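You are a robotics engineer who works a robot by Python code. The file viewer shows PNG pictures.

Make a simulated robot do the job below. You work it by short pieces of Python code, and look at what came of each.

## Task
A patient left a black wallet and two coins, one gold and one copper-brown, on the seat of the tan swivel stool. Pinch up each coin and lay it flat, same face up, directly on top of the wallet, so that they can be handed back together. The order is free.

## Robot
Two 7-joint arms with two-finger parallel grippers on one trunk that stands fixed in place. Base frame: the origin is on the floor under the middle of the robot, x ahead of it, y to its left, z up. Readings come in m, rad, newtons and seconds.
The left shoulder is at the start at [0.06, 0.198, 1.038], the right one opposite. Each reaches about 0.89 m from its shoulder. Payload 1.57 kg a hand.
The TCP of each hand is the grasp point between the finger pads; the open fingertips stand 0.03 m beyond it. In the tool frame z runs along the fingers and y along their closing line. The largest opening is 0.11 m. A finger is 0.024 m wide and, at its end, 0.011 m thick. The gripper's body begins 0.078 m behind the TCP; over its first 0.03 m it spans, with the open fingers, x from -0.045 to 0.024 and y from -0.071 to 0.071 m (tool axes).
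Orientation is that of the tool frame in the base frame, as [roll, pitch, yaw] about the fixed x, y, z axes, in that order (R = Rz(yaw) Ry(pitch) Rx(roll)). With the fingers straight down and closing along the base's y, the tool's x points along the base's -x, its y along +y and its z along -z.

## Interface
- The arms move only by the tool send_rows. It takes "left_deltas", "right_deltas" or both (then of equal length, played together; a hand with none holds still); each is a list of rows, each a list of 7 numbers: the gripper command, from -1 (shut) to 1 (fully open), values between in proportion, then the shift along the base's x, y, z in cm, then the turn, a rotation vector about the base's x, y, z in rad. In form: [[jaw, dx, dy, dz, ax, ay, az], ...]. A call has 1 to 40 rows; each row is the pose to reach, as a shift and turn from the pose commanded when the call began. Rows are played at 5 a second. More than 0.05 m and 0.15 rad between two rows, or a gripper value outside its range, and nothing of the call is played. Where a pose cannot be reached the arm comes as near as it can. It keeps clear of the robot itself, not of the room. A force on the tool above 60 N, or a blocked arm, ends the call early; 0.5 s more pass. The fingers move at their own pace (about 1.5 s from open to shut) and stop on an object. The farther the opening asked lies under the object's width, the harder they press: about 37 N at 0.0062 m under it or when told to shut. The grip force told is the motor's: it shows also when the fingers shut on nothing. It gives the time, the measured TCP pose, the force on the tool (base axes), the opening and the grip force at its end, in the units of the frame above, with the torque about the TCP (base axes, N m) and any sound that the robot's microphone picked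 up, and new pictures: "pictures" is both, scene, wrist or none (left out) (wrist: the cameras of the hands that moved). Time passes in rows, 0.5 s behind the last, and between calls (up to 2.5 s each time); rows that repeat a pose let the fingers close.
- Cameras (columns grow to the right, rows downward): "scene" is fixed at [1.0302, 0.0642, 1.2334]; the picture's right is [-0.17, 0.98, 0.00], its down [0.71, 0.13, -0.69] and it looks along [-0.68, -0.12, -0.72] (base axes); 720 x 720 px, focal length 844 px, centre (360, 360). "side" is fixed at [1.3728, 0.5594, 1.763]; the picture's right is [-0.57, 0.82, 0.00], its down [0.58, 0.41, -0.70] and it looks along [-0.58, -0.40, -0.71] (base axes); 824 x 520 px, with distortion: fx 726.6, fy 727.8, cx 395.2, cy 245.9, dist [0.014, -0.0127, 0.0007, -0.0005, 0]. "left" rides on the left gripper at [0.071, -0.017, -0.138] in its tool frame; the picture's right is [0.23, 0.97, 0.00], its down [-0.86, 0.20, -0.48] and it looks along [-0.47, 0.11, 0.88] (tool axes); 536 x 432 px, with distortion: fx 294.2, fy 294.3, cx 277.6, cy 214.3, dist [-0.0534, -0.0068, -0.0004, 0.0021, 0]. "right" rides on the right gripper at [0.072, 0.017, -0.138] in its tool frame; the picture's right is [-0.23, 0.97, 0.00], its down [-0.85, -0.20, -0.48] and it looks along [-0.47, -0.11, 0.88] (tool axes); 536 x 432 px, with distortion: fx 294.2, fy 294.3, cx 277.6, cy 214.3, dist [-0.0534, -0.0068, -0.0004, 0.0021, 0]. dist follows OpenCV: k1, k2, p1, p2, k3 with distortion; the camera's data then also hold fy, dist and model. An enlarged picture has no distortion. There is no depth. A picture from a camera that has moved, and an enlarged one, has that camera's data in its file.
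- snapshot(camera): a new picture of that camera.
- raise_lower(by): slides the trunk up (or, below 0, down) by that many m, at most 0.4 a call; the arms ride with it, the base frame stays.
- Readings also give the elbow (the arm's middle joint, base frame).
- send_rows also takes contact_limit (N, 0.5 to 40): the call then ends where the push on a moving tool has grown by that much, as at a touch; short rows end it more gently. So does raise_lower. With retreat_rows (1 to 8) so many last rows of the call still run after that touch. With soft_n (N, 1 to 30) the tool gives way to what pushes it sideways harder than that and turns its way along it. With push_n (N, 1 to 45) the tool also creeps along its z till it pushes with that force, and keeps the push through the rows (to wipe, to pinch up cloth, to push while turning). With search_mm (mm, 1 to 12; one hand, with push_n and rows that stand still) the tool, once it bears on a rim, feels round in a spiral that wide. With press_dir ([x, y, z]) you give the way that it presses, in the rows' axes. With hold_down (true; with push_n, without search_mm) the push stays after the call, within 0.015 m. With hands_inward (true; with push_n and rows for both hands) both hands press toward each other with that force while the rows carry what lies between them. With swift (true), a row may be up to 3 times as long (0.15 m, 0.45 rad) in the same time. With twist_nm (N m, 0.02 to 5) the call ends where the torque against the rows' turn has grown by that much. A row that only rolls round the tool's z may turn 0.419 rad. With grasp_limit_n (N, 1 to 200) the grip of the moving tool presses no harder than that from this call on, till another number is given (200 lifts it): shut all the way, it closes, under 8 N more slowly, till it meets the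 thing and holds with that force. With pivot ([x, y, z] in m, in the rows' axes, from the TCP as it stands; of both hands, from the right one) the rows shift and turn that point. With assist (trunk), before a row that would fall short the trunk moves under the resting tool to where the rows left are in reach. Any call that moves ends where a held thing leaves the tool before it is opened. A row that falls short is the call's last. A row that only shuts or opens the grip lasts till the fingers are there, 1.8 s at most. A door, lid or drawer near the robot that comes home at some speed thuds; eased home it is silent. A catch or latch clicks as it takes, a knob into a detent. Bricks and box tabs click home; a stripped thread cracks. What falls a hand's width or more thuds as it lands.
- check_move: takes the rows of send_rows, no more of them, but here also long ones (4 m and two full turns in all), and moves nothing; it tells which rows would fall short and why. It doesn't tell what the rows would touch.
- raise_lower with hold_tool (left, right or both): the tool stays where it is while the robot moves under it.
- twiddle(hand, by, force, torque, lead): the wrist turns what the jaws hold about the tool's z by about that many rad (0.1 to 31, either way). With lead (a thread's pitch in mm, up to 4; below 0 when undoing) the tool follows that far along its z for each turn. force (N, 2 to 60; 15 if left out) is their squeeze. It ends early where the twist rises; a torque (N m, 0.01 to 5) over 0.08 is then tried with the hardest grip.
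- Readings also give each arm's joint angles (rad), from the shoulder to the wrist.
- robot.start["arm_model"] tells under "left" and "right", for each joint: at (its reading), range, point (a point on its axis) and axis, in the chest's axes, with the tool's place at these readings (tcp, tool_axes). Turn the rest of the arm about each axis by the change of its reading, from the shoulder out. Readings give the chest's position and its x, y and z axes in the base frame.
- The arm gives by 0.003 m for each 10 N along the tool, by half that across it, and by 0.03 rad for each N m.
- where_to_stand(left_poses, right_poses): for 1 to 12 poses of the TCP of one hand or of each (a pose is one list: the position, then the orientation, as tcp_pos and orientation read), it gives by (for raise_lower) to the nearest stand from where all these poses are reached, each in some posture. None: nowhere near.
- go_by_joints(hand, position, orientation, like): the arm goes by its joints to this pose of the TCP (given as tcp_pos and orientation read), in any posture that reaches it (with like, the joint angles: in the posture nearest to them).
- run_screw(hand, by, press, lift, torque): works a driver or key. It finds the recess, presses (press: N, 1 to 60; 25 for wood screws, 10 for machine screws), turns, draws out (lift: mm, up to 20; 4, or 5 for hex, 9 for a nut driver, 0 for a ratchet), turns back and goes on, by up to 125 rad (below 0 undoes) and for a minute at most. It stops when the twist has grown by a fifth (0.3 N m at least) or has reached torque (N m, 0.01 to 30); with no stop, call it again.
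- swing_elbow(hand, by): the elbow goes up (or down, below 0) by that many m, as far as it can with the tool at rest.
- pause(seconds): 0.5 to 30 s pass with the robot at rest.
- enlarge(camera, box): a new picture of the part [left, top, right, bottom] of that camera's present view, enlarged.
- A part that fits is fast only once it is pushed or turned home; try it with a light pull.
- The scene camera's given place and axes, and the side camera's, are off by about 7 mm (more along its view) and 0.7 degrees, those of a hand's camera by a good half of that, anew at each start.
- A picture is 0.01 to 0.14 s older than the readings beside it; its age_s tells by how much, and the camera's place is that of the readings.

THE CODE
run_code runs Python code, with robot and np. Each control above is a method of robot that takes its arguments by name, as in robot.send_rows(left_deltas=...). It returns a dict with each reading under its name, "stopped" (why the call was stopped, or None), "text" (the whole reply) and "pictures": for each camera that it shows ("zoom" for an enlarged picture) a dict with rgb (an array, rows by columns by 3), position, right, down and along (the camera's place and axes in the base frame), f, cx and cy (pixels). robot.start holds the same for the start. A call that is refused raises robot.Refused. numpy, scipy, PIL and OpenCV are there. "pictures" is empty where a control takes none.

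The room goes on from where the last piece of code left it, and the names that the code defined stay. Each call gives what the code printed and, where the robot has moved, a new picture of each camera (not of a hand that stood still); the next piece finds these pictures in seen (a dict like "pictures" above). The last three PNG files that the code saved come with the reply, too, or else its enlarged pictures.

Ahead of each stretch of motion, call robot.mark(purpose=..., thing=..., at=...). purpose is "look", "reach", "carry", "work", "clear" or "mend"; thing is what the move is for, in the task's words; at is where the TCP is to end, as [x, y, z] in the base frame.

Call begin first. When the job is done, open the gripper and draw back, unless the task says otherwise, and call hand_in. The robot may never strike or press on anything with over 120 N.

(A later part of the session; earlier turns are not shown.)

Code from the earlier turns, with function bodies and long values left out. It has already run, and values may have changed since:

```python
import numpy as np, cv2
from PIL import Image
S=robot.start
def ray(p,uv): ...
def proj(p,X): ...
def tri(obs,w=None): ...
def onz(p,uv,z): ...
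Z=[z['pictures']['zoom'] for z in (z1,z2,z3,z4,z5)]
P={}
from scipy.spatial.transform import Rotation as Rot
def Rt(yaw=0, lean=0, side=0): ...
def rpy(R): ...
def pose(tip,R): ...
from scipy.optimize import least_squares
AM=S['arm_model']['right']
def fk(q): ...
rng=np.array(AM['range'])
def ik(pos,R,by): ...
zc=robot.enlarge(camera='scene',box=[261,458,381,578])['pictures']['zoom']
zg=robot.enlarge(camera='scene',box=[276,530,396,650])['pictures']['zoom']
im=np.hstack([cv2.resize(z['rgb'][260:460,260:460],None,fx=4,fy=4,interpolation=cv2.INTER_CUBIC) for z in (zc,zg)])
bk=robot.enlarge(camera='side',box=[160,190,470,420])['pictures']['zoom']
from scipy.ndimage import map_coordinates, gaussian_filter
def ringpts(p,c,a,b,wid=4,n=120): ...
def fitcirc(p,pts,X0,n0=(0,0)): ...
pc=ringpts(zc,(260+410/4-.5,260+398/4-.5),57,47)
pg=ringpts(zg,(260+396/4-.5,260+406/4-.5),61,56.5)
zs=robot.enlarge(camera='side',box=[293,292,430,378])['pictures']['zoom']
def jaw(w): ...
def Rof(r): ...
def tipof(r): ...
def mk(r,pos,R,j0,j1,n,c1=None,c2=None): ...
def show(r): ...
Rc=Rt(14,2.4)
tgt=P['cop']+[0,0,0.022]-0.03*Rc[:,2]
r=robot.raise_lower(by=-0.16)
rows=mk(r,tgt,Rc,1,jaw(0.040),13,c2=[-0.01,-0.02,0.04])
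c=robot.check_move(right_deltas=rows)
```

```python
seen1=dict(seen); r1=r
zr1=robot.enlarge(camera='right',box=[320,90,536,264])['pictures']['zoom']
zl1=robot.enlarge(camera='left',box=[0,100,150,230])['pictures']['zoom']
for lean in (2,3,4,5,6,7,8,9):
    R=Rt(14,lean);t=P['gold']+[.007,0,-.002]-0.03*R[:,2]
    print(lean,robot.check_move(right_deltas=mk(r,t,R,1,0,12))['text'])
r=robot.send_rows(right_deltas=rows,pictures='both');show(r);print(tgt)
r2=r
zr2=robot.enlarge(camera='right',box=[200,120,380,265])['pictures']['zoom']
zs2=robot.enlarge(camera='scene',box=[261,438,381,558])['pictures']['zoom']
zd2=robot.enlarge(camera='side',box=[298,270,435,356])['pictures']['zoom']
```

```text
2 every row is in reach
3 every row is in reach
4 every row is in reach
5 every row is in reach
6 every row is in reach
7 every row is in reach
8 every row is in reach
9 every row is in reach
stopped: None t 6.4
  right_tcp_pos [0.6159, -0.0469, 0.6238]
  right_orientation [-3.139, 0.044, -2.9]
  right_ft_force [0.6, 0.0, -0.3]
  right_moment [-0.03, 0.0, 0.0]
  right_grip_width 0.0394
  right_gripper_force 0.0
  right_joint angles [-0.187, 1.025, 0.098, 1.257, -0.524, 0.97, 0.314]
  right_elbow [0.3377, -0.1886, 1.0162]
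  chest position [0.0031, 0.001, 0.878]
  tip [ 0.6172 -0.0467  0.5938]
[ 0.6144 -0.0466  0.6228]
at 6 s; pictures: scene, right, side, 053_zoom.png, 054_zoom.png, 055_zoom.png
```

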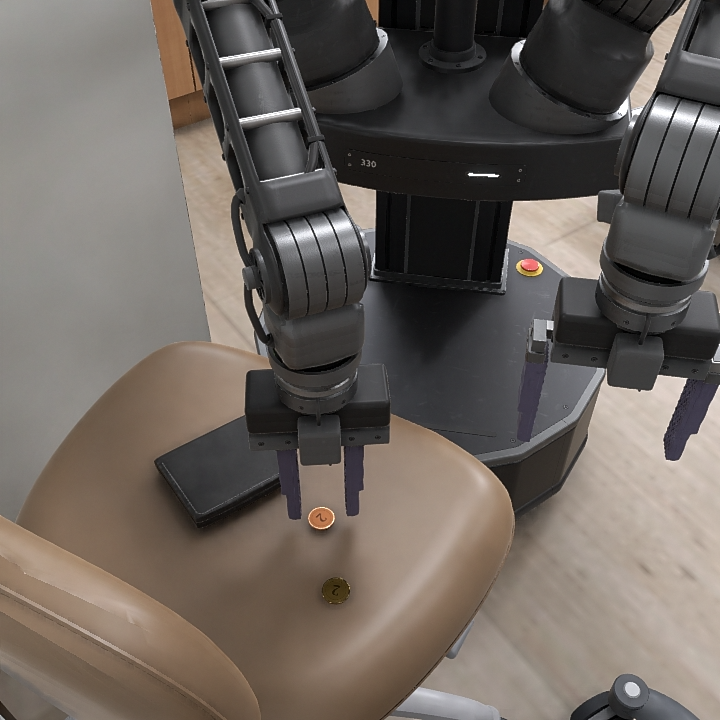

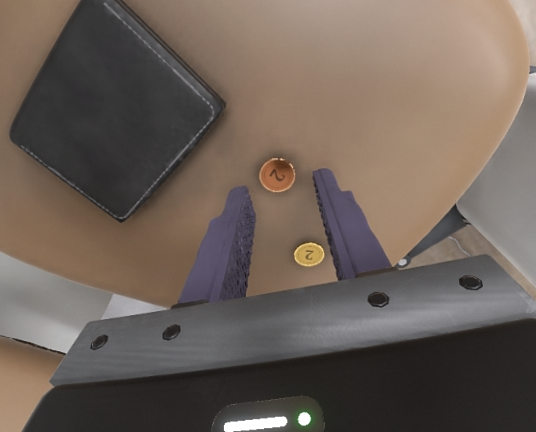

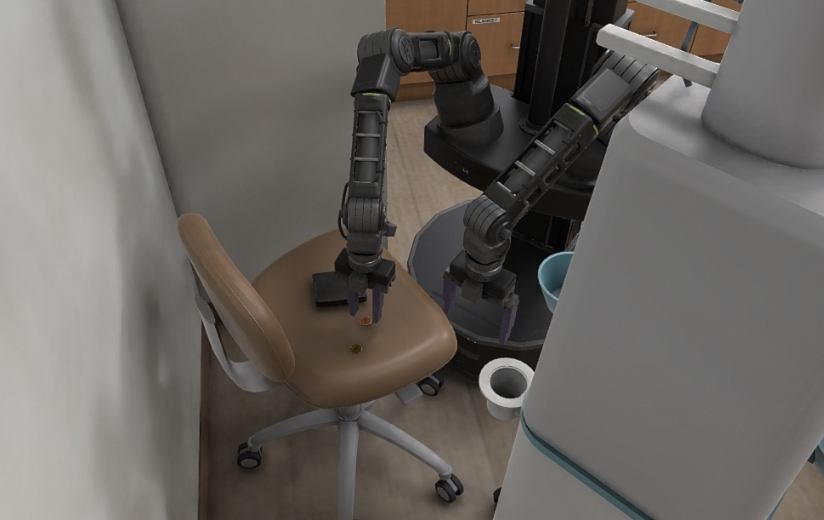

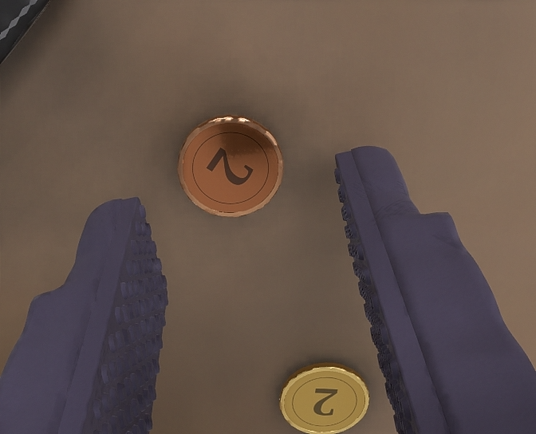

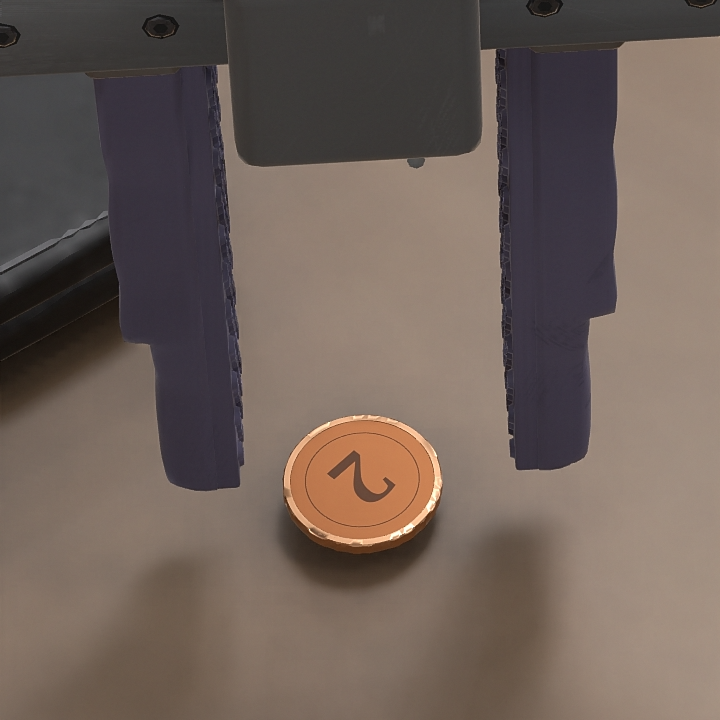

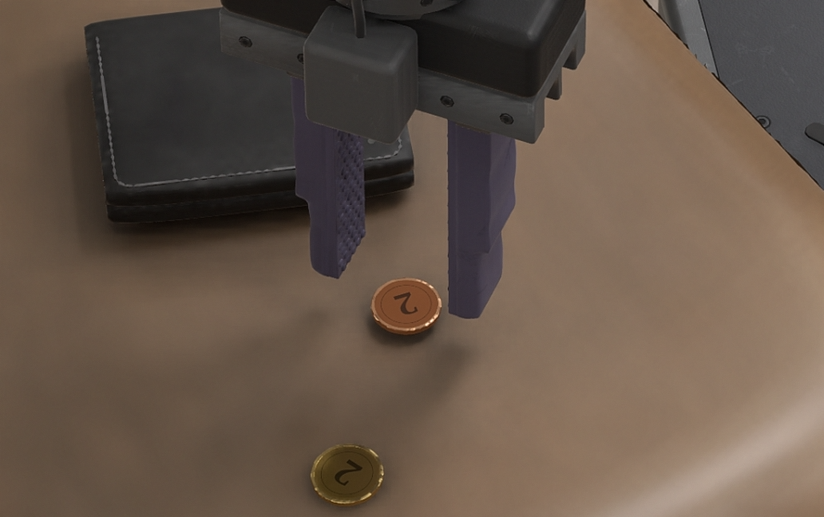

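```python
def corners(r,sx,ex=0):
    R=Rof(r);p=np.array(r['right_tcp_pos']);w=r['right_grip_width']/2+ex
    return [p+R@[sx*0.012,s*w,0.03] for s in (-1,1)]
off={}
for nm,p,sx,uv in (('hand',zr2,1,[(138,197.5),(335,154)]),('scene',zs2,-1,[(239.5,487.5),(516,469.5)]),('side',zd2,-1,[(338,277.5),(449.5,315.5)])):
    pr=np.array([proj(p,c) for c in corners(r2,sx)]);print(nm,pr,np.array(uv)-pr,p['f'],p['position'])
    off[nm]=(np.array(uv)-pr).mean(0)/p['f']
print(off)
def cor(nm,p,uv): return (p,np.array(uv)-off[nm]*p['f'])
Xc,e=tri([cor('hand',zr2,(230.7,168)),cor('scene',zs2,(362.5,479.7)),cor('side',zd2,(406.5,304.5))],[4,2,1]);print('cop',Xc,e)
Xg,e=tri([cor('hand',zr2,(324.7,401)),cor('scene',zg,(359,361.5)),cor('side',zd2,(347.3,473.5))],[4,2,1]);print('gold',Xg,e)
print('in tool',Rof(r2).T@(Xc-r2['right_tcp_pos']))
for nm,p,c,ab,X in (('hand cop',zr2,(230.2,167.5),(37.5,35.5),Xc),('hand gold',zr2,(324.2,400.5),(32,24),Xg),('scene cop',zs2,(362,479.2),(57,47),Xc)):
    pts=ringpts(p,c,*ab,wid=3)-off[nm.split()[0]]*p['f']
    x,e=fitcirc(p,pts,X);print(nm,x,x[4]*1000,np.degrees(np.arctan(x[2:4])),e)
Image.fromarray(zr1['rgb']).save('a.png')
zw2=robot.enlarge(camera='right',box=[0,0,280,226])['pictures']['zoom']
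Image.fromarray(zw2['rgb']).save('b.png')
```

```text
hand [[125.8404 176.5618]
 [311.5937 135.3658]] [[12.1596 20.9382]
 [23.4063 18.6342]] 866.7 [ 0.5358 -0.0487  0.7599]
scene [[214.6052 516.7537]
 [481.4387 502.0745]] [[ 24.8948 -29.2537]
 [ 34.5613 -32.5745]] 5062.4 [1.0302 0.0642 1.2334]
side [[335.4922 265.0404]
 [441.1358 297.431 ]] [[ 2.5078 12.4596]
 [ 8.3642 18.069 ]] 4372.5 [1.3728 0.5594 1.763 ]
{'hand': array([0.0205, 0.0228]), 'scene': array([ 0.0059, -0.0061]), 'side': array([0.0012, 0.0035])}
cop [ 0.6136 -0.0506  0.5693] [array([ 0. , -0.1,  0. ]), array([ 0.1,  0.3, -0.1]), array([-0.2, -0.1,  0.2])]
gold [ 0.6826 -0.0241  0.5682] [array([ 0.1, -0.6,  0. ]), array([-0.4,  1.1,  0.1]), array([ 0.3,  0.1, -0.2])]
in tool [ 0.0055 -0.0029  0.0543]
hand cop [ 0.6138 -0.0508 -0.0053  0.0242  0.0089] 8.908687213843928 [-0.305   1.3844] 0.016438623659934565
hand gold [ 0.6832 -0.0246  0.065   0.0029  0.0089] 8.888021105605539 [3.7163 0.1646] 0.023943903919280644
scene cop [ 0.6137 -0.0503 -0.0506 -0.0028  0.0087] 8.726614653246795 [-2.8947 -0.1594] 0.017482789348604127
at 6 s; pictures: a.png, b.png
```

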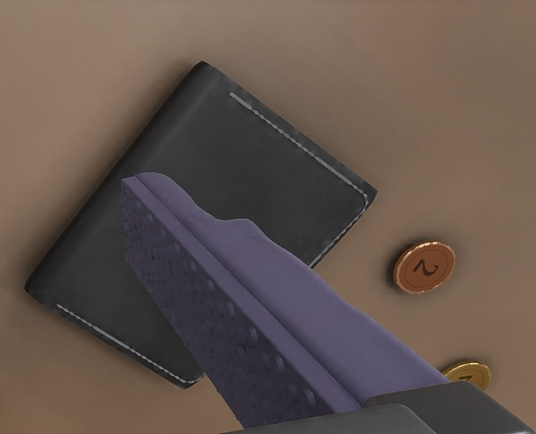

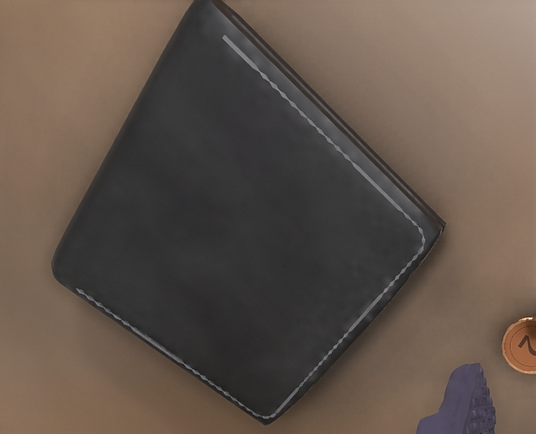

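```python
def descend(r,tip_xy,z_slow,z_end,j,n=6,step=0.0006):
    t0=tipof(r);d=np.array([tip_xy[0],tip_xy[1],z_slow])-t0
    rows=[]
    for i in range(1,n+1):
        u=i/n;s=min(1,u*1.5);s=s*s*(3-2*s);sz=np.sin(u*np.pi/2*0.85)/np.sin(np.pi/2*0.85)
        rows.append([j,float(d[0]*s*100),float(d[1]*s*100),float(d[2]*sz*100),0,0,0])
    z=z_slow
    while z>z_end+1e-6:
        z-=step;rows.append([j,float(d[0]*100),float(d[1]*100),float((z-t0[2])*100),0,0,0])
    return rows
robot.mark(purpose='reach',thing='copper-brown coin',at=[0.6124,-0.0509,0.597])
rows=descend(r,Xc,0.5695,0.564,jaw(0.034))
r=robot.send_rows(right_deltas=rows,contact_limit=2.0,pictures='both');show(r);r3=r
zr3=robot.enlarge(camera='right',box=[225,140,345,237])['pictures']['zoom']
zs3=robot.enlarge(camera='scene',box=[261,458,381,578])['pictures']['zoom']
zd3=robot.enlarge(camera='side',box=[298,270,435,356])['pictures']['zoom']
```

```text
stopped: stopped in row 9 (right hand): the force on the tool changed by as much as was asked; the commanded pose now lies on the row's line, as far along as the tool got t 8.7
  right_tcp_pos [0.6108, -0.0509, 0.5992]
  right_orientation [-3.14, 0.041, -2.9]
  right_ft_force [-0.7, -1.0, -0.2]
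  right_moment [0.01, 0.0, 0.0]
  right_grip_width 0.0335
  right_gripper_force 0.1
  right_joint angles [-0.176, 1.052, 0.084, 1.278, -0.532, 0.92, 0.319]
  right_elbow [0.3413, -0.1892, 1.0104]
  chest position [0.0032, 0.001, 0.8779]
  tip [ 0.612  -0.0507  0.5692]
at 9 s; pictures: scene, right, side, 059_zoom.png, 060_zoom.png, 061_zoom.png
```

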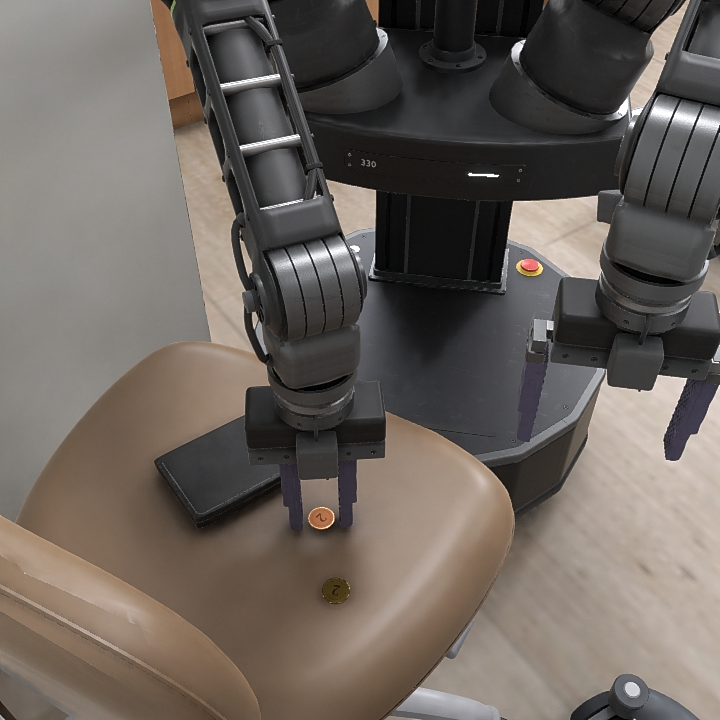

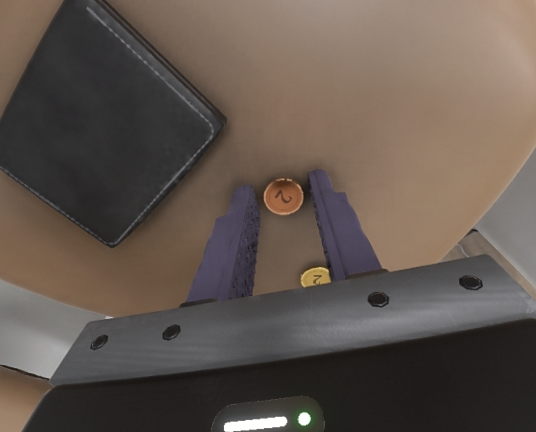

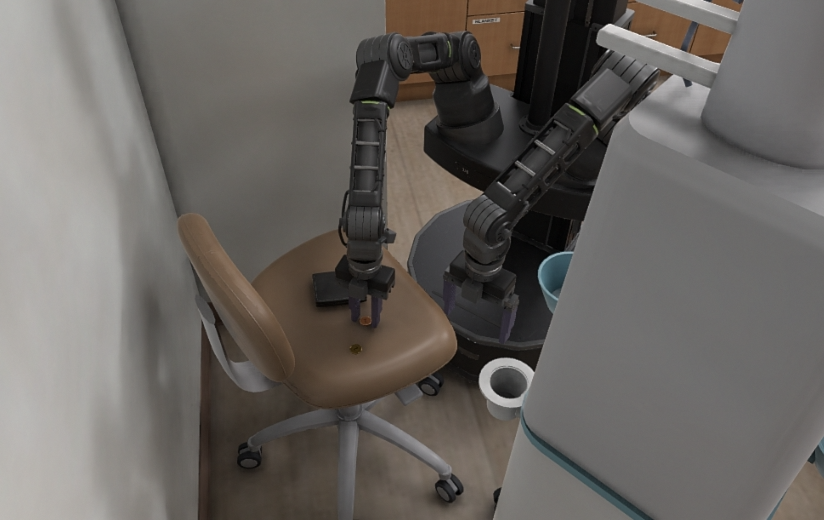

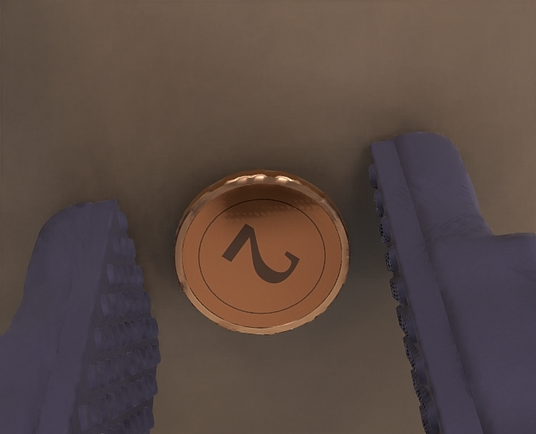

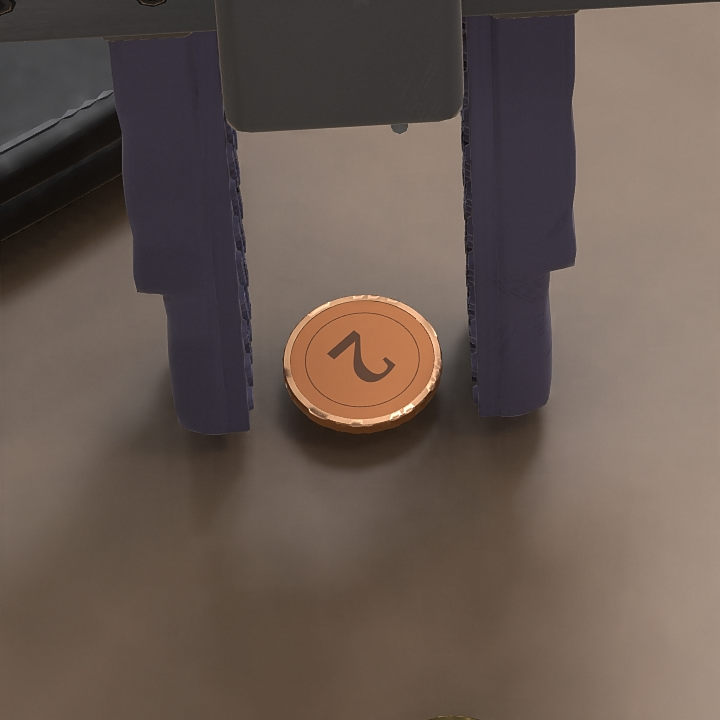

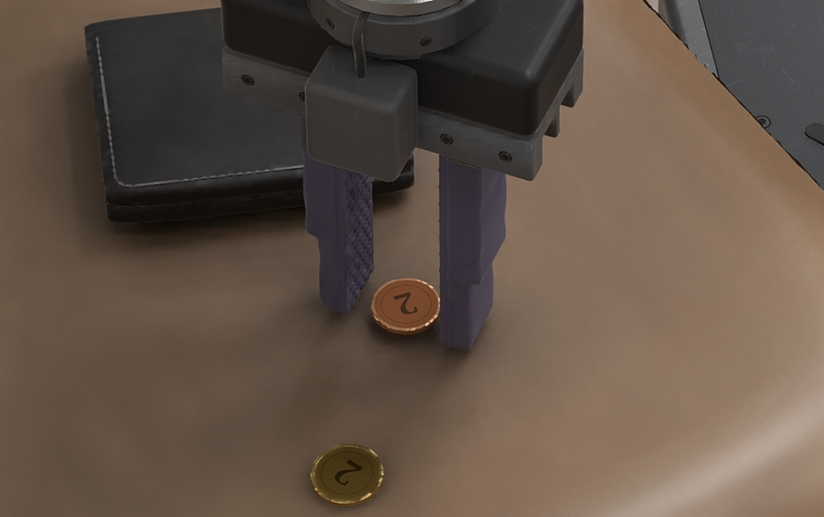

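```python
print(r3['text'])
def crop(p,b,s): 
    return cv2.resize(p['rgb'][b[1]:b[3],b[0]:b[2]],None,fx=s,fy=s,interpolation=cv2.INTER_CUBIC)
def bright(a,g=0.6): return (255*(a/255.)**g).astype(np.uint8)
Image.fromarray(bright(crop(zd3,(305,240,515,360),6))).save('a.png')
zl3=robot.enlarge(camera='left',box=[0,100,90,172])['pictures']['zoom']
Image.fromarray(bright(crop(zl3,(0,0,536,432),2))).save('b.png')
```

```text
t: 8.7
left_tcp_pos: [0.5647, 0.1813, 0.7038]
left_orientation: [-3.141, 0.0, -3.139]
left_ft_force: [-0.5, 0.4, -0.1]
left_moment: [-0.02, 0.01, -0.02]
left_grip_width: 0.1096
left_gripper_force: 0.0
left_joint angles: [-0.089, 0.635, -0.01, 1.56, -0.408, 1.014, 0.311]
left_elbow: [0.2688, 0.2578, 1.0952]
right_tcp_pos: [0.6108, -0.0509, 0.5992]
right_orientation: [-3.14, 0.041, -2.9]
right_ft_force: [-0.7, -1.0, -0.2]
right_moment: [0.01, 0.0, 0.0]
right_grip_width: 0.0335
right_gripper_force: 0.1
right_joint angles: [-0.176, 1.052, 0.084, 1.278, -0.532, 0.92, 0.319]
right_elbow: [0.3413, -0.1892, 1.0104]
right joints allow a turn about the tool's z of: [3.491, -3.491]
trunk travel left (down, up): [-0.326, 0.264]
chest position: [0.0032, 0.001, 0.8779]
chest axes: [[1.0, 0.0, -0.0025], [0.0, 1.0, -0.0003], [0.0025, 0.0003, 1.0]]
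stopped in row 9 (right hand): the force on the tool changed by as much as was asked; the commanded pose now lies on the row's line, as far along as the tool got
at 9 s; pictures: a.png, b.png
```

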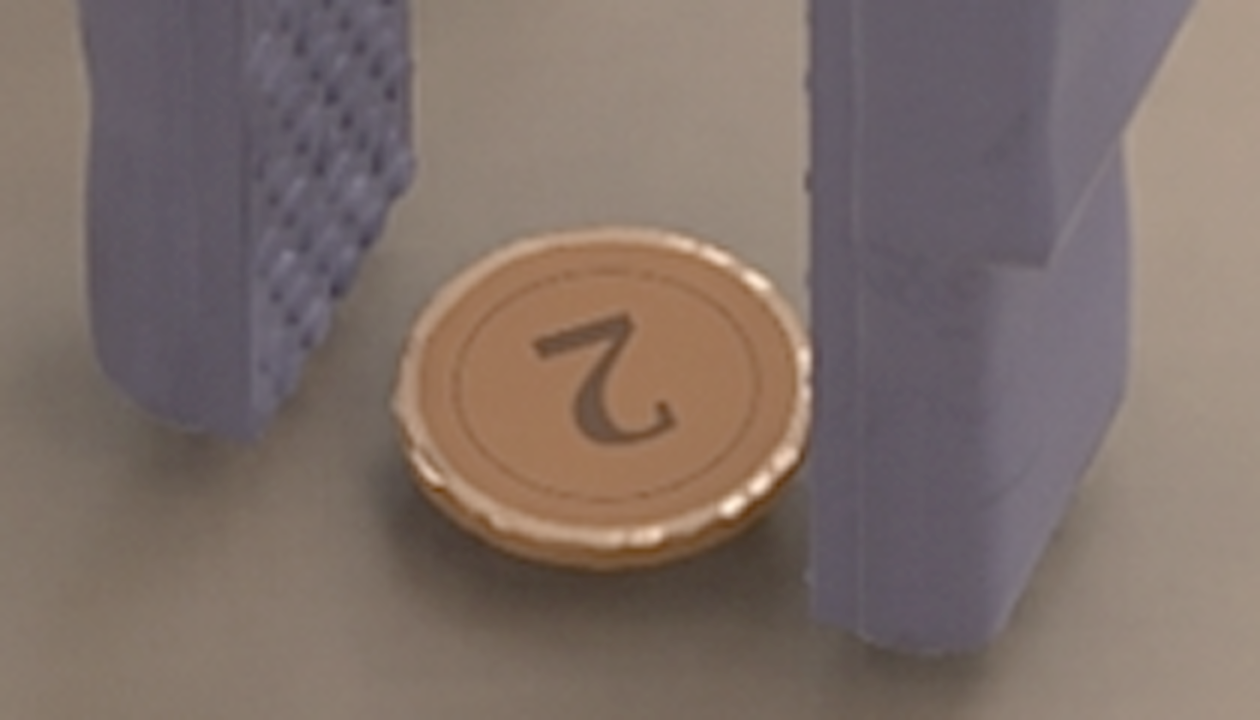

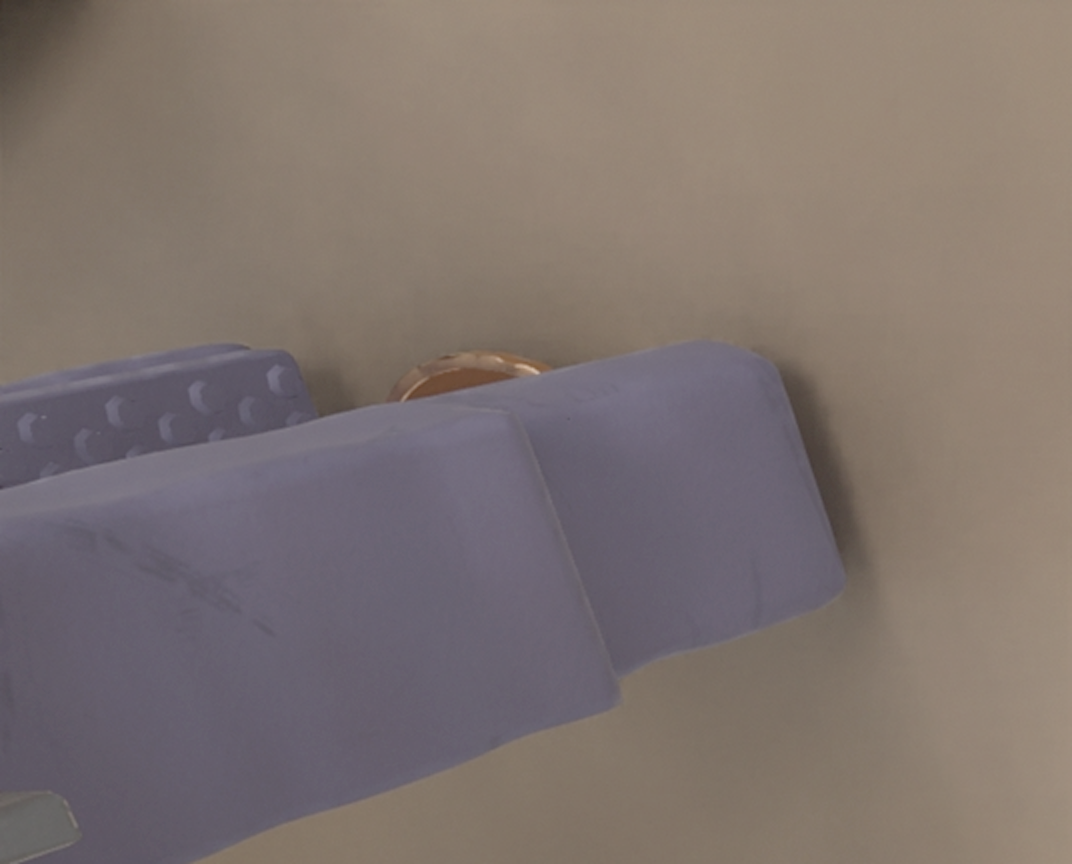

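```python
rows=[[jaw(0.034),0,0,0,0,0,0]]*2+[[-1,0,0,0,0,0,0]]*3
r=robot.send_rows(right_deltas=rows,push_n=1.5,grasp_limit_n=10,pictures='both');show(r);r4=r
print(r['text'].split('chest axes')[1])
zr4=robot.enlarge(camera='right',box=[225,140,345,237])['pictures']['zoom']
zs4=robot.enlarge(camera='scene',box=[261,458,381,578])['pictures']['zoom']
zd4=robot.enlarge(camera='side',box=[298,270,435,356])['pictures']['zoom']
```

```text
stopped: None t 10.8
  right_tcp_pos [0.6107, -0.0504, 0.5991]
  right_orientation [3.139, 0.037, -2.899]
  right_ft_force [-1.4, 0.3, 2.7]
  right_mean force [-0.03, -0.43, 1.59]
  right_moment [-0.02, 0.07, -0.03]
  right_grip_width 0.0235
  right_gripper_force 6.1
  right_joint angles [-0.175, 1.058, 0.086, 1.271, -0.529, 0.925, 0.314]
  right_elbow [0.3423, -0.1876, 1.0086]
  chest position [0.0029, 0.001, 0.878]
  tip [ 0.6118 -0.0501  0.5691]
: [[1.0, 0.0001, -0.0022], [-0.0001, 1.0, -0.0004], [0.0022, 0.0004, 1.0]]
at 11 s; pictures: scene, right, side, 065_zoom.png, 066_zoom.png, 067_zoom.png
```

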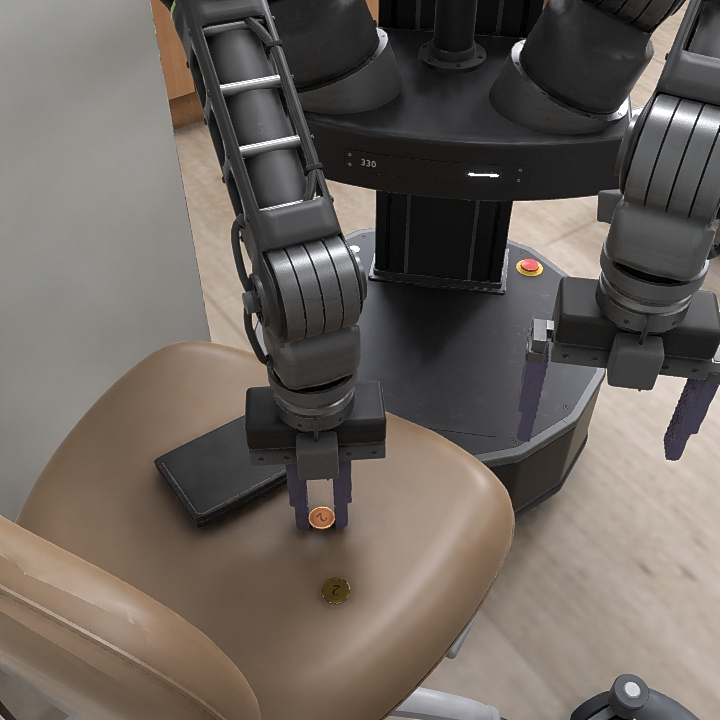

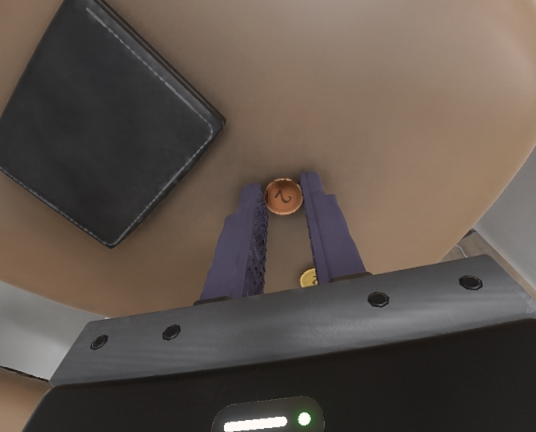

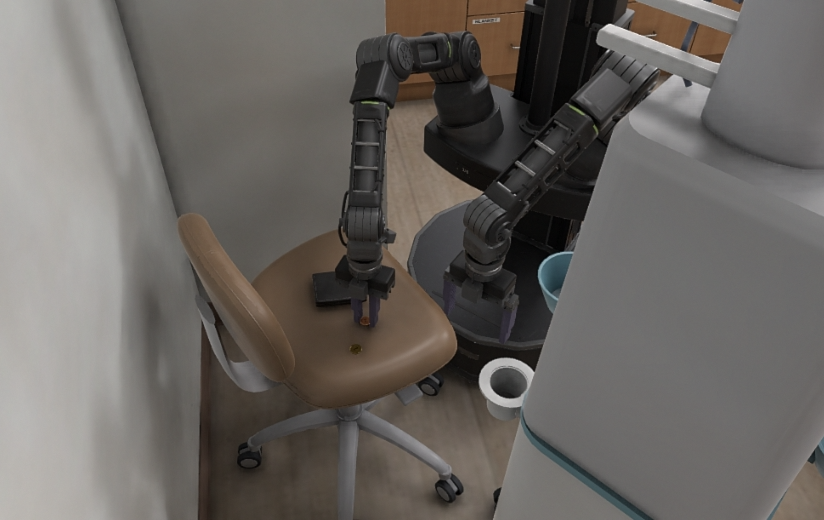

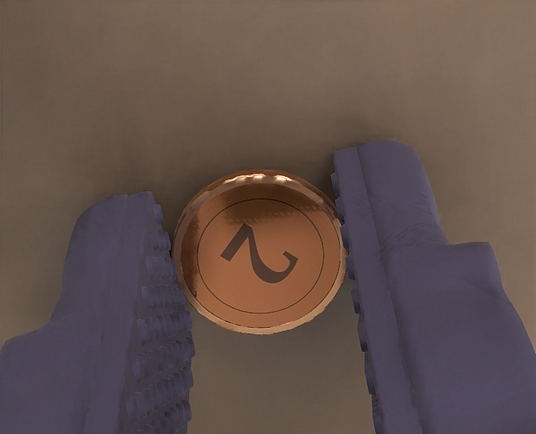

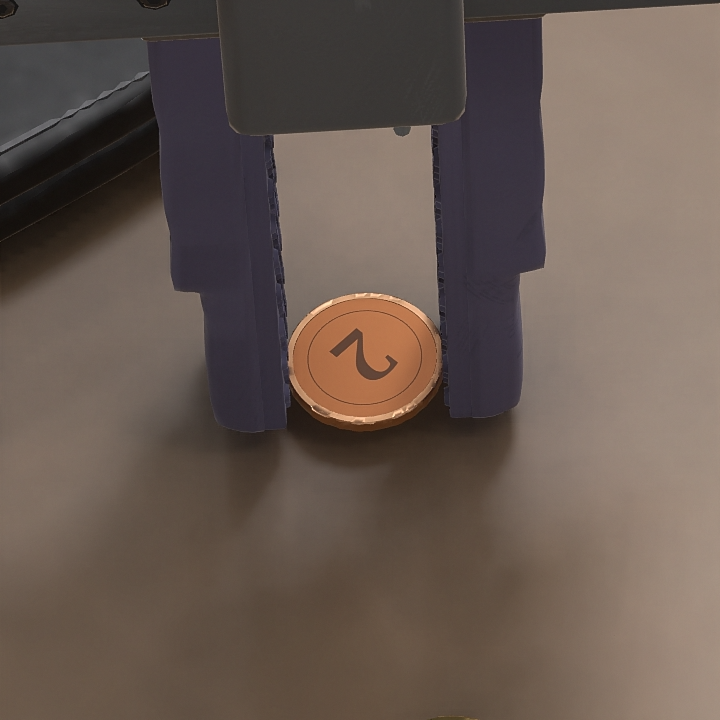

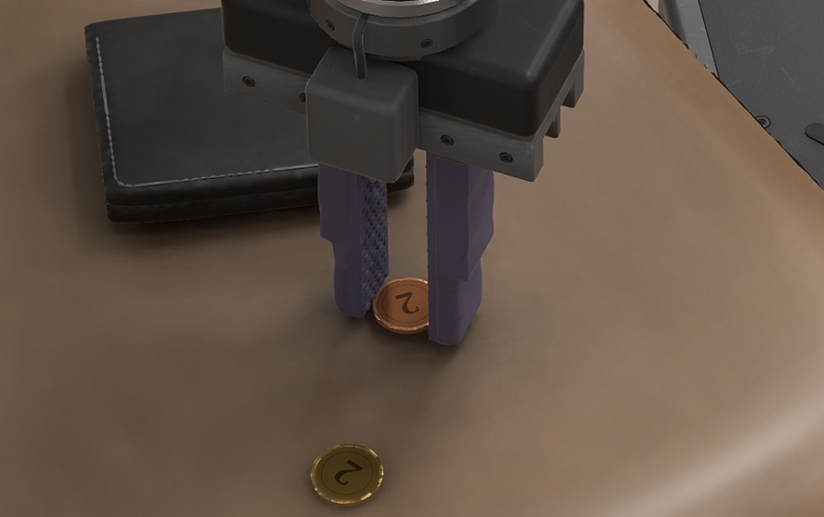

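```python
W={}
for k,(a,b,c) in dict(sA=((223,37),(449,170),(456,90)),sB=((424,237),(584,338),(474,194)),sC=((266,416),(251,516),(273,216)),sD=((78,290),(117,334),(257,112))).items():
    W[k],e=tri([cor('hand',zw2,a),cor('scene',Z[1],b),cor('side',Z[2],c)],[2,2,1]);print(k,W[k],e)
A=np.array(list(W.values()));cen=A.mean(0);n=np.linalg.svd(A-cen)[2][2];n*=np.sign(n[2]);print(cen,n,np.degrees(n[:2]))
C=np.array([onz(*cor('scene',Z[1],uv),z) for uv,z in (((447,153),W['sA'][2]-.004),((605,342),W['sB'][2]-.002),((240,541),W['sC'][2]-.002),((88,328),W['sD'][2]-.004))]);print(C,C.mean(0))
ax=(C[3]+C[2]-C[0]-C[1])/2;print(ax,np.linalg.norm(ax),np.linalg.norm(C[1]-C[0]))
```

```text
sA [ 0.5143 -0.1402  0.5789] [array([-0.1, -0.5,  0.3]), array([ 0.7,  0.5, -0.7]), array([-1.2, -0. ,  0.9])]
sB [ 0.5683 -0.0876  0.5836] [array([-0. ,  0.2, -0.1]), array([ 0.3, -0.2, -0.2]), array([-0.6, -0.1,  0.5])]
sC [ 0.6381 -0.1578  0.5865] [array([-0.3, -0.9,  0.4]), array([ 0.3,  1.3, -0.6]), array([-0.1, -0.9,  0.6])]
sD [ 0.5878 -0.2109  0.5844] [array([-0.6, -1.1,  0.8]), array([ 0.9,  1.2, -1.1]), array([-0.6, -0.2,  0.5])]
[ 0.5771 -0.1491  0.5833] [-0.0623 -0.0039  0.9981] [-3.5674 -0.2219]
[[ 0.5065 -0.1429  0.5749]
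 [ 0.5676 -0.0824  0.5816]
 [ 0.6451 -0.1574  0.5845]
 [ 0.5862 -0.2192  0.5804]] [ 0.5764 -0.1505  0.5803]
[ 0.0786 -0.0757  0.0042] 0.10920633608967943 0.086222909310294
at 11 s; pictures: none, as the robot has not moved
```

```python
Rw=Rt(14,2.6)
spotC=np.array([0.558,-0.149,0.585])
robot.mark(purpose='carry',thing='copper-brown coin',at=[float(a) for a in spotC-0.03*Rw[:,2]])
rows=mk(r,spotC+[0,0,0.009]-0.03*Rw[:,2],None,-1,-1,14,c1=[0,0,0.05],c2=[0,0,0.025])
r=robot.send_rows(right_deltas=rows,pictures='both');show(r);r5=r
zr5=robot.enlarge(camera='right',box=[225,140,345,237])['pictures']['zoom']
zs5=robot.enlarge(camera='scene',box=[150,385,310,545])['pictures']['zoom']
zd5=robot.enlarge(camera='side',box=[275,240,412,326])['pictures']['zoom']
```

```text
stopped: None t 13.8
  right_tcp_pos [0.5581, -0.1492, 0.6227]
  right_orientation [3.139, 0.038, -2.901]
  right_ft_force [0.0, 0.6, -0.2]
  right_moment [-0.03, 0.05, -0.02]
  right_grip_width 0.0238
  right_gripper_force 6.3
  right_joint angles [-0.042, 0.759, 0.051, 1.653, -0.541, 0.796, 0.227]
  right_elbow [0.2965, -0.2555, 1.069]
  chest position [0.003, 0.0007, 0.878]
  tip [ 0.5592 -0.1489  0.5927]
at 14 s; pictures: scene, right, side, 070_zoom.png, 071_zoom.png, 072_zoom.png
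```

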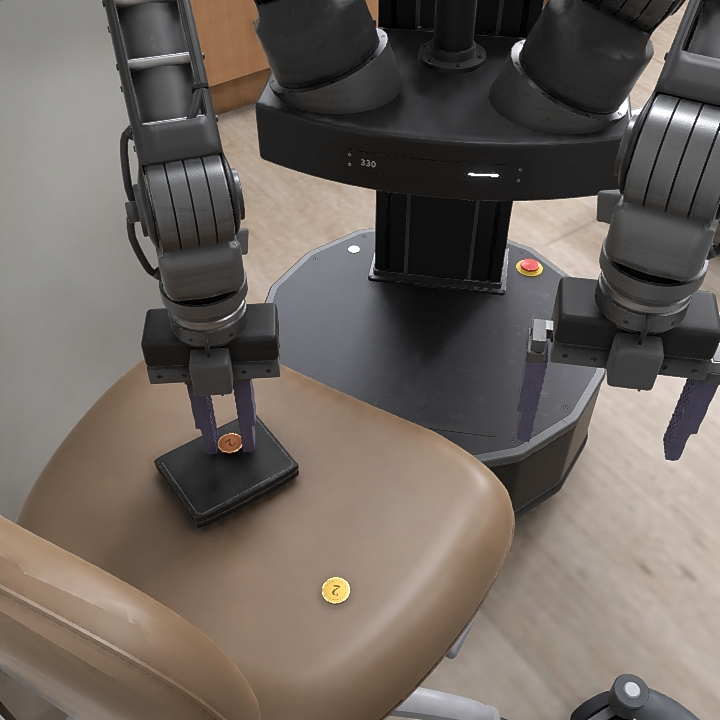

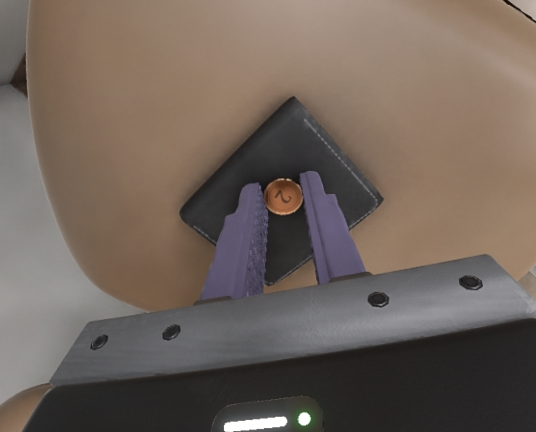

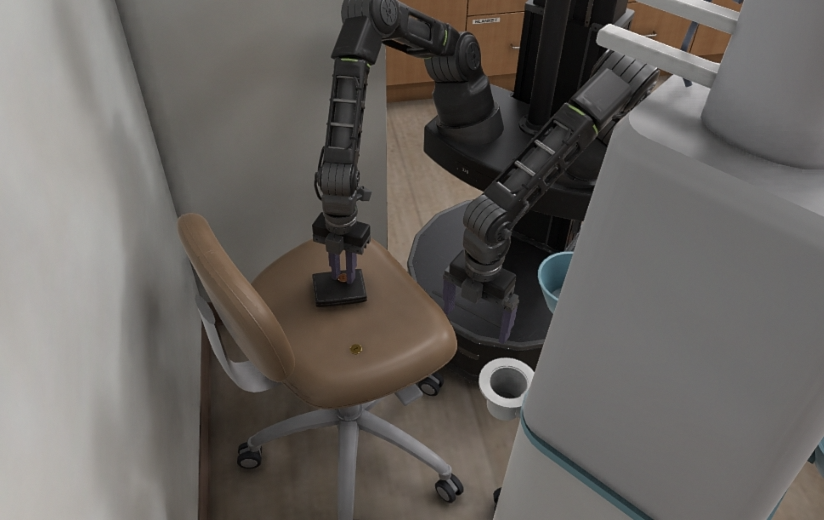

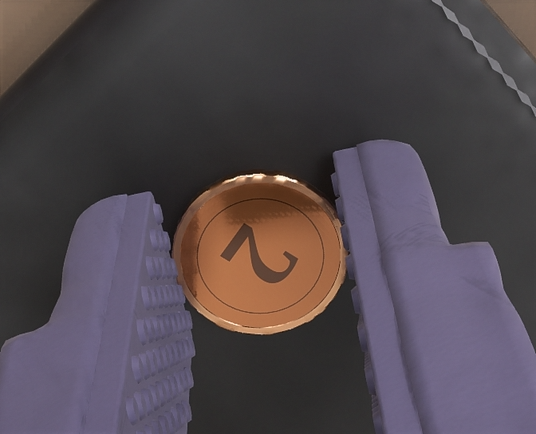

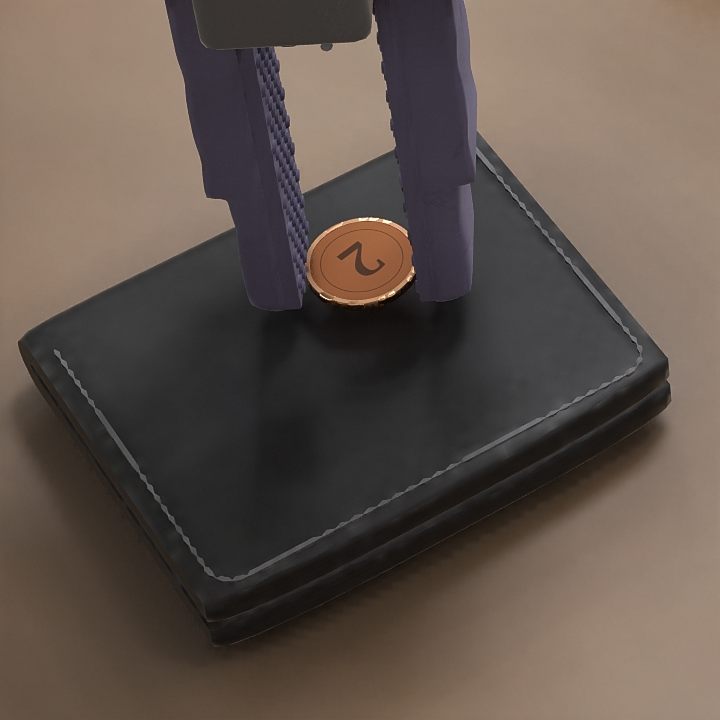

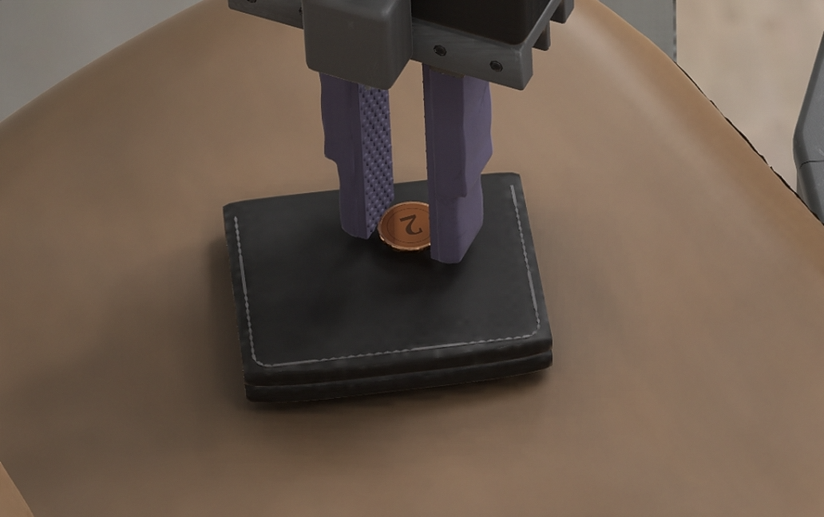

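```python
t=tipof(r)
rows=descend(r,t[:2]+[0,0.001],0.588,0.580,-1,n=3,step=0.0007)
r=robot.send_rows(right_deltas=rows,contact_limit=2.0,pictures='both');show(r);r6=r
zr6=robot.enlarge(camera='right',box=[225,140,345,237])['pictures']['zoom']
zs6=robot.enlarge(camera='scene',box=[150,385,310,545])['pictures']['zoom']
for lean in (-2,0,1,2,3,4):
    R=Rt(14,lean);t=np.array([0.6826,-0.0241,0.568])+0.003*np.array([.97,.24,0])-0.03*R[:,2]
    print(lean,robot.check_move(right_deltas=mk(r,t,R,0,0,12))['text'],ik(t,R,-0.16)[:2])
```

```text
stopped: stopped in row 10 (right hand): the force on the tool changed by as much as was asked; the commanded pose now lies on the row's line, as far along as the tool got t 16.3
  right_tcp_pos [0.5565, -0.1495, 0.6149]
  right_orientation [3.141, 0.038, -2.899]
  right_ft_force [0.3, 0.6, 0.6]
  right_moment [0.03, 0.01, 0.0]
  right_grip_width 0.0238
  right_gripper_force 6.2
  right_joint angles [-0.044, 0.773, 0.045, 1.653, -0.546, 0.778, 0.232]
  right_elbow [0.3005, -0.2554, 1.0649]
  chest position [0.003, 0.0007, 0.8779]
  tip [ 0.5576 -0.1492  0.5849]
-2 right hand would fall short: row 11, 12 (row 11: joint 6 at its end (1 is at the shoulder); short by 0.009 m and 0.0 rad; no clear posture reaches the last pose from here; it does with the tool turned by [0.07, -0.262, 0.0] rad about the base axes; with assist the robot looks for a place from which the rows are in reach) (array([-0.2764,  1.5993, -0.3127,  0.2411, -0.0226,  1.4137,  0.0312]), np.float64(0.9363817837002124))
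0 every row is in reach (array([-0.2229,  1.603 ,  0.1261,  0.2248, -0.4723,  1.4137,  0.078 ]), np.float64(0.19448112878888274))
1 every row is in reach (array([-0.2183,  1.5167,  0.0957,  0.3913, -0.4497,  1.3265,  0.1106]), np.float64(0.00010275315788003982))
2 every row is in reach (array([-0.2119,  1.4512,  0.0962,  0.5189, -0.4597,  1.2537,  0.1394]), np.float64(5.314935735337368e-05))
3 every row is in reach (array([-0.2077,  1.4067,  0.0958,  0.6061, -0.4682,  1.1982,  0.1602]), np.float64(3.819373573003115e-05))
4 every row is in reach (array([-0.2046,  1.3709,  0.0949,  0.6768, -0.4764,  1.1498,  0.1779]), np.float64(3.0215043407029925e-05))
at 16 s; pictures: scene, right, side, 075_zoom.png, 076_zoom.png
```

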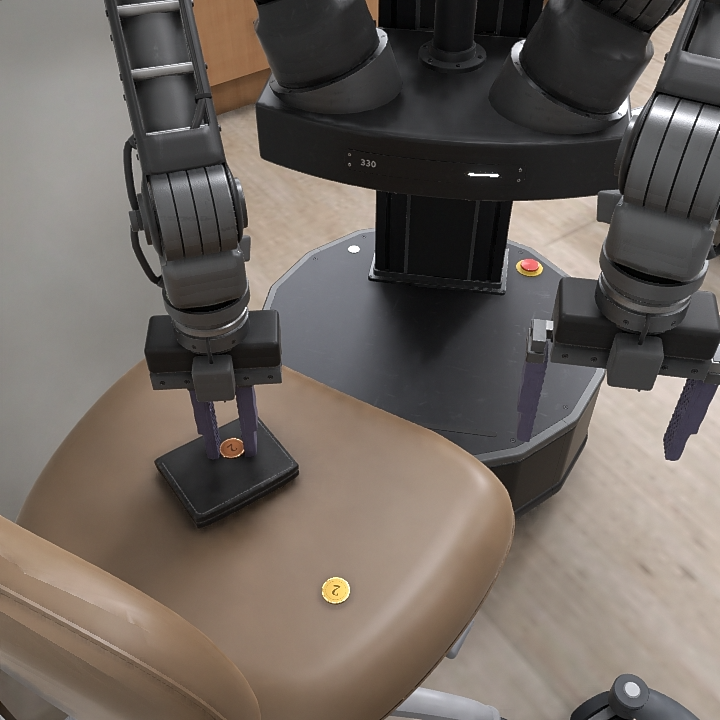

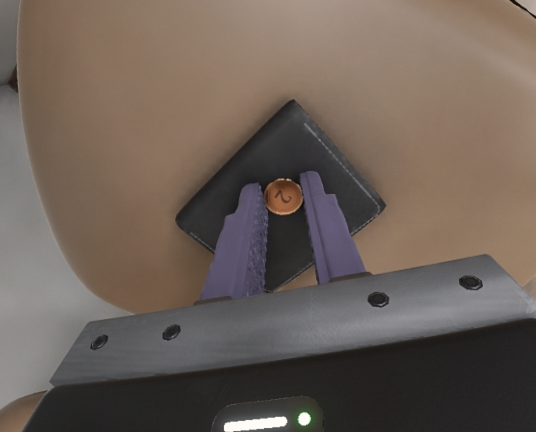

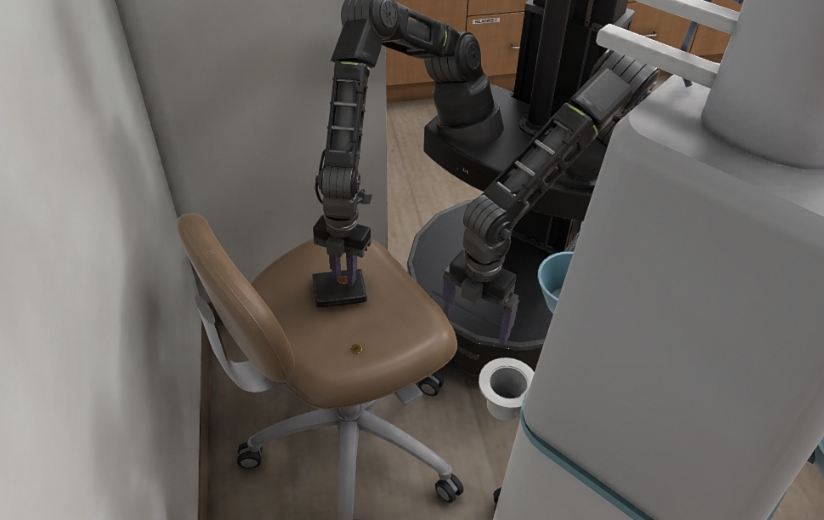

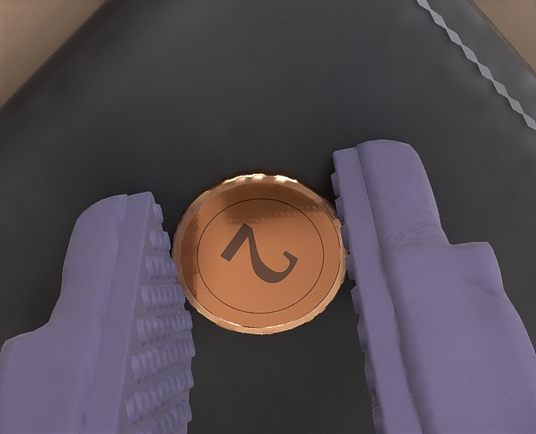

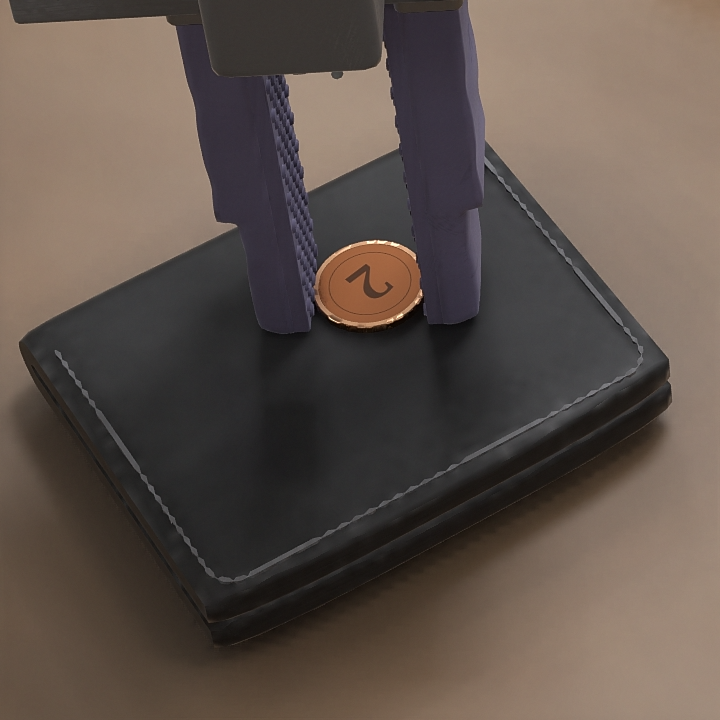

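```python
j=jaw(0.035)
robot.mark(purpose='clear',thing='copper-brown coin',at=[0.5565,-0.1495,0.635])
rows=[[j,0,0,0.05,0,0,0]]*3+[[j,0,0,z,0,0,0] for z in (0.15,0.6,1.4,2.0)]
r=robot.send_rows(right_deltas=rows);show(r)
assert r['stopped'] is None and r['right_grip_width']>0.03
Rg=Rt(14,2.2,0.9);fw=np.array([np.cos(np.radians(14)),np.sin(np.radians(14)),0])
robot.mark(purpose='reach',thing='gold coin',at=[float(a) for a in Xg+0.003*fw-0.03*Rg[:,2]])
rows=mk(r,Xg+0.003*fw+[0,0,0.014]-0.03*Rg[:,2],Rg,j,j,12,c1=[0.035,0.035,0.012],c2=[-0.005,-0.005,0.025])
print(robot.check_move(right_deltas=rows)['text'])
r=robot.send_rows(right_deltas=rows,pictures='both');show(r);r7=r
zr7=robot.enlarge(camera='right',box=[225,140,345,237])['pictures']['zoom']
zs7=robot.enlarge(camera='scene',box=[276,530,396,650])['pictures']['zoom']
zd7=robot.enlarge(camera='side',box=[288,295,425,381])['pictures']['zoom']
```

```text
stopped: None t 18.5
  right_tcp_pos [0.559, -0.149, 0.6356]
  right_orientation [3.141, 0.047, -2.9]
  right_ft_force [0.2, -0.5, 0.5]
  right_moment [0.0, 0.03, 0.04]
  right_grip_width 0.0347
  right_gripper_force 0.1
  right_joint angles [-0.051, 0.73, 0.054, 1.662, -0.536, 0.808, 0.225]
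  right_elbow [0.2945, -0.2581, 1.0741]
  chest position [0.003, 0.0007, 0.878]
  tip [ 0.5604 -0.1486  0.6056]
every row is in reach
stopped: None t 21.2
  right_tcp_pos [0.6834, -0.0234, 0.6121]
  right_orientation [3.121, 0.033, -2.89]
  right_ft_force [-0.4, -0.3, -1.2]
  right_moment [-0.01, 0.0, 0.01]
  right_grip_width 0.0347
  right_gripper_force 0.1
  right_joint angles [-0.208, 1.401, 0.113, 0.562, -0.456, 1.258, 0.133]
  right_elbow [0.3642, -0.138, 0.9211]
  chest position [0.0018, -0.0001, 0.8774]
  tip [ 0.6842 -0.0226  0.5821]
at 21 s; pictures: scene, right, side, 087_zoom.png, 088_zoom.png, 089_zoom.png
```

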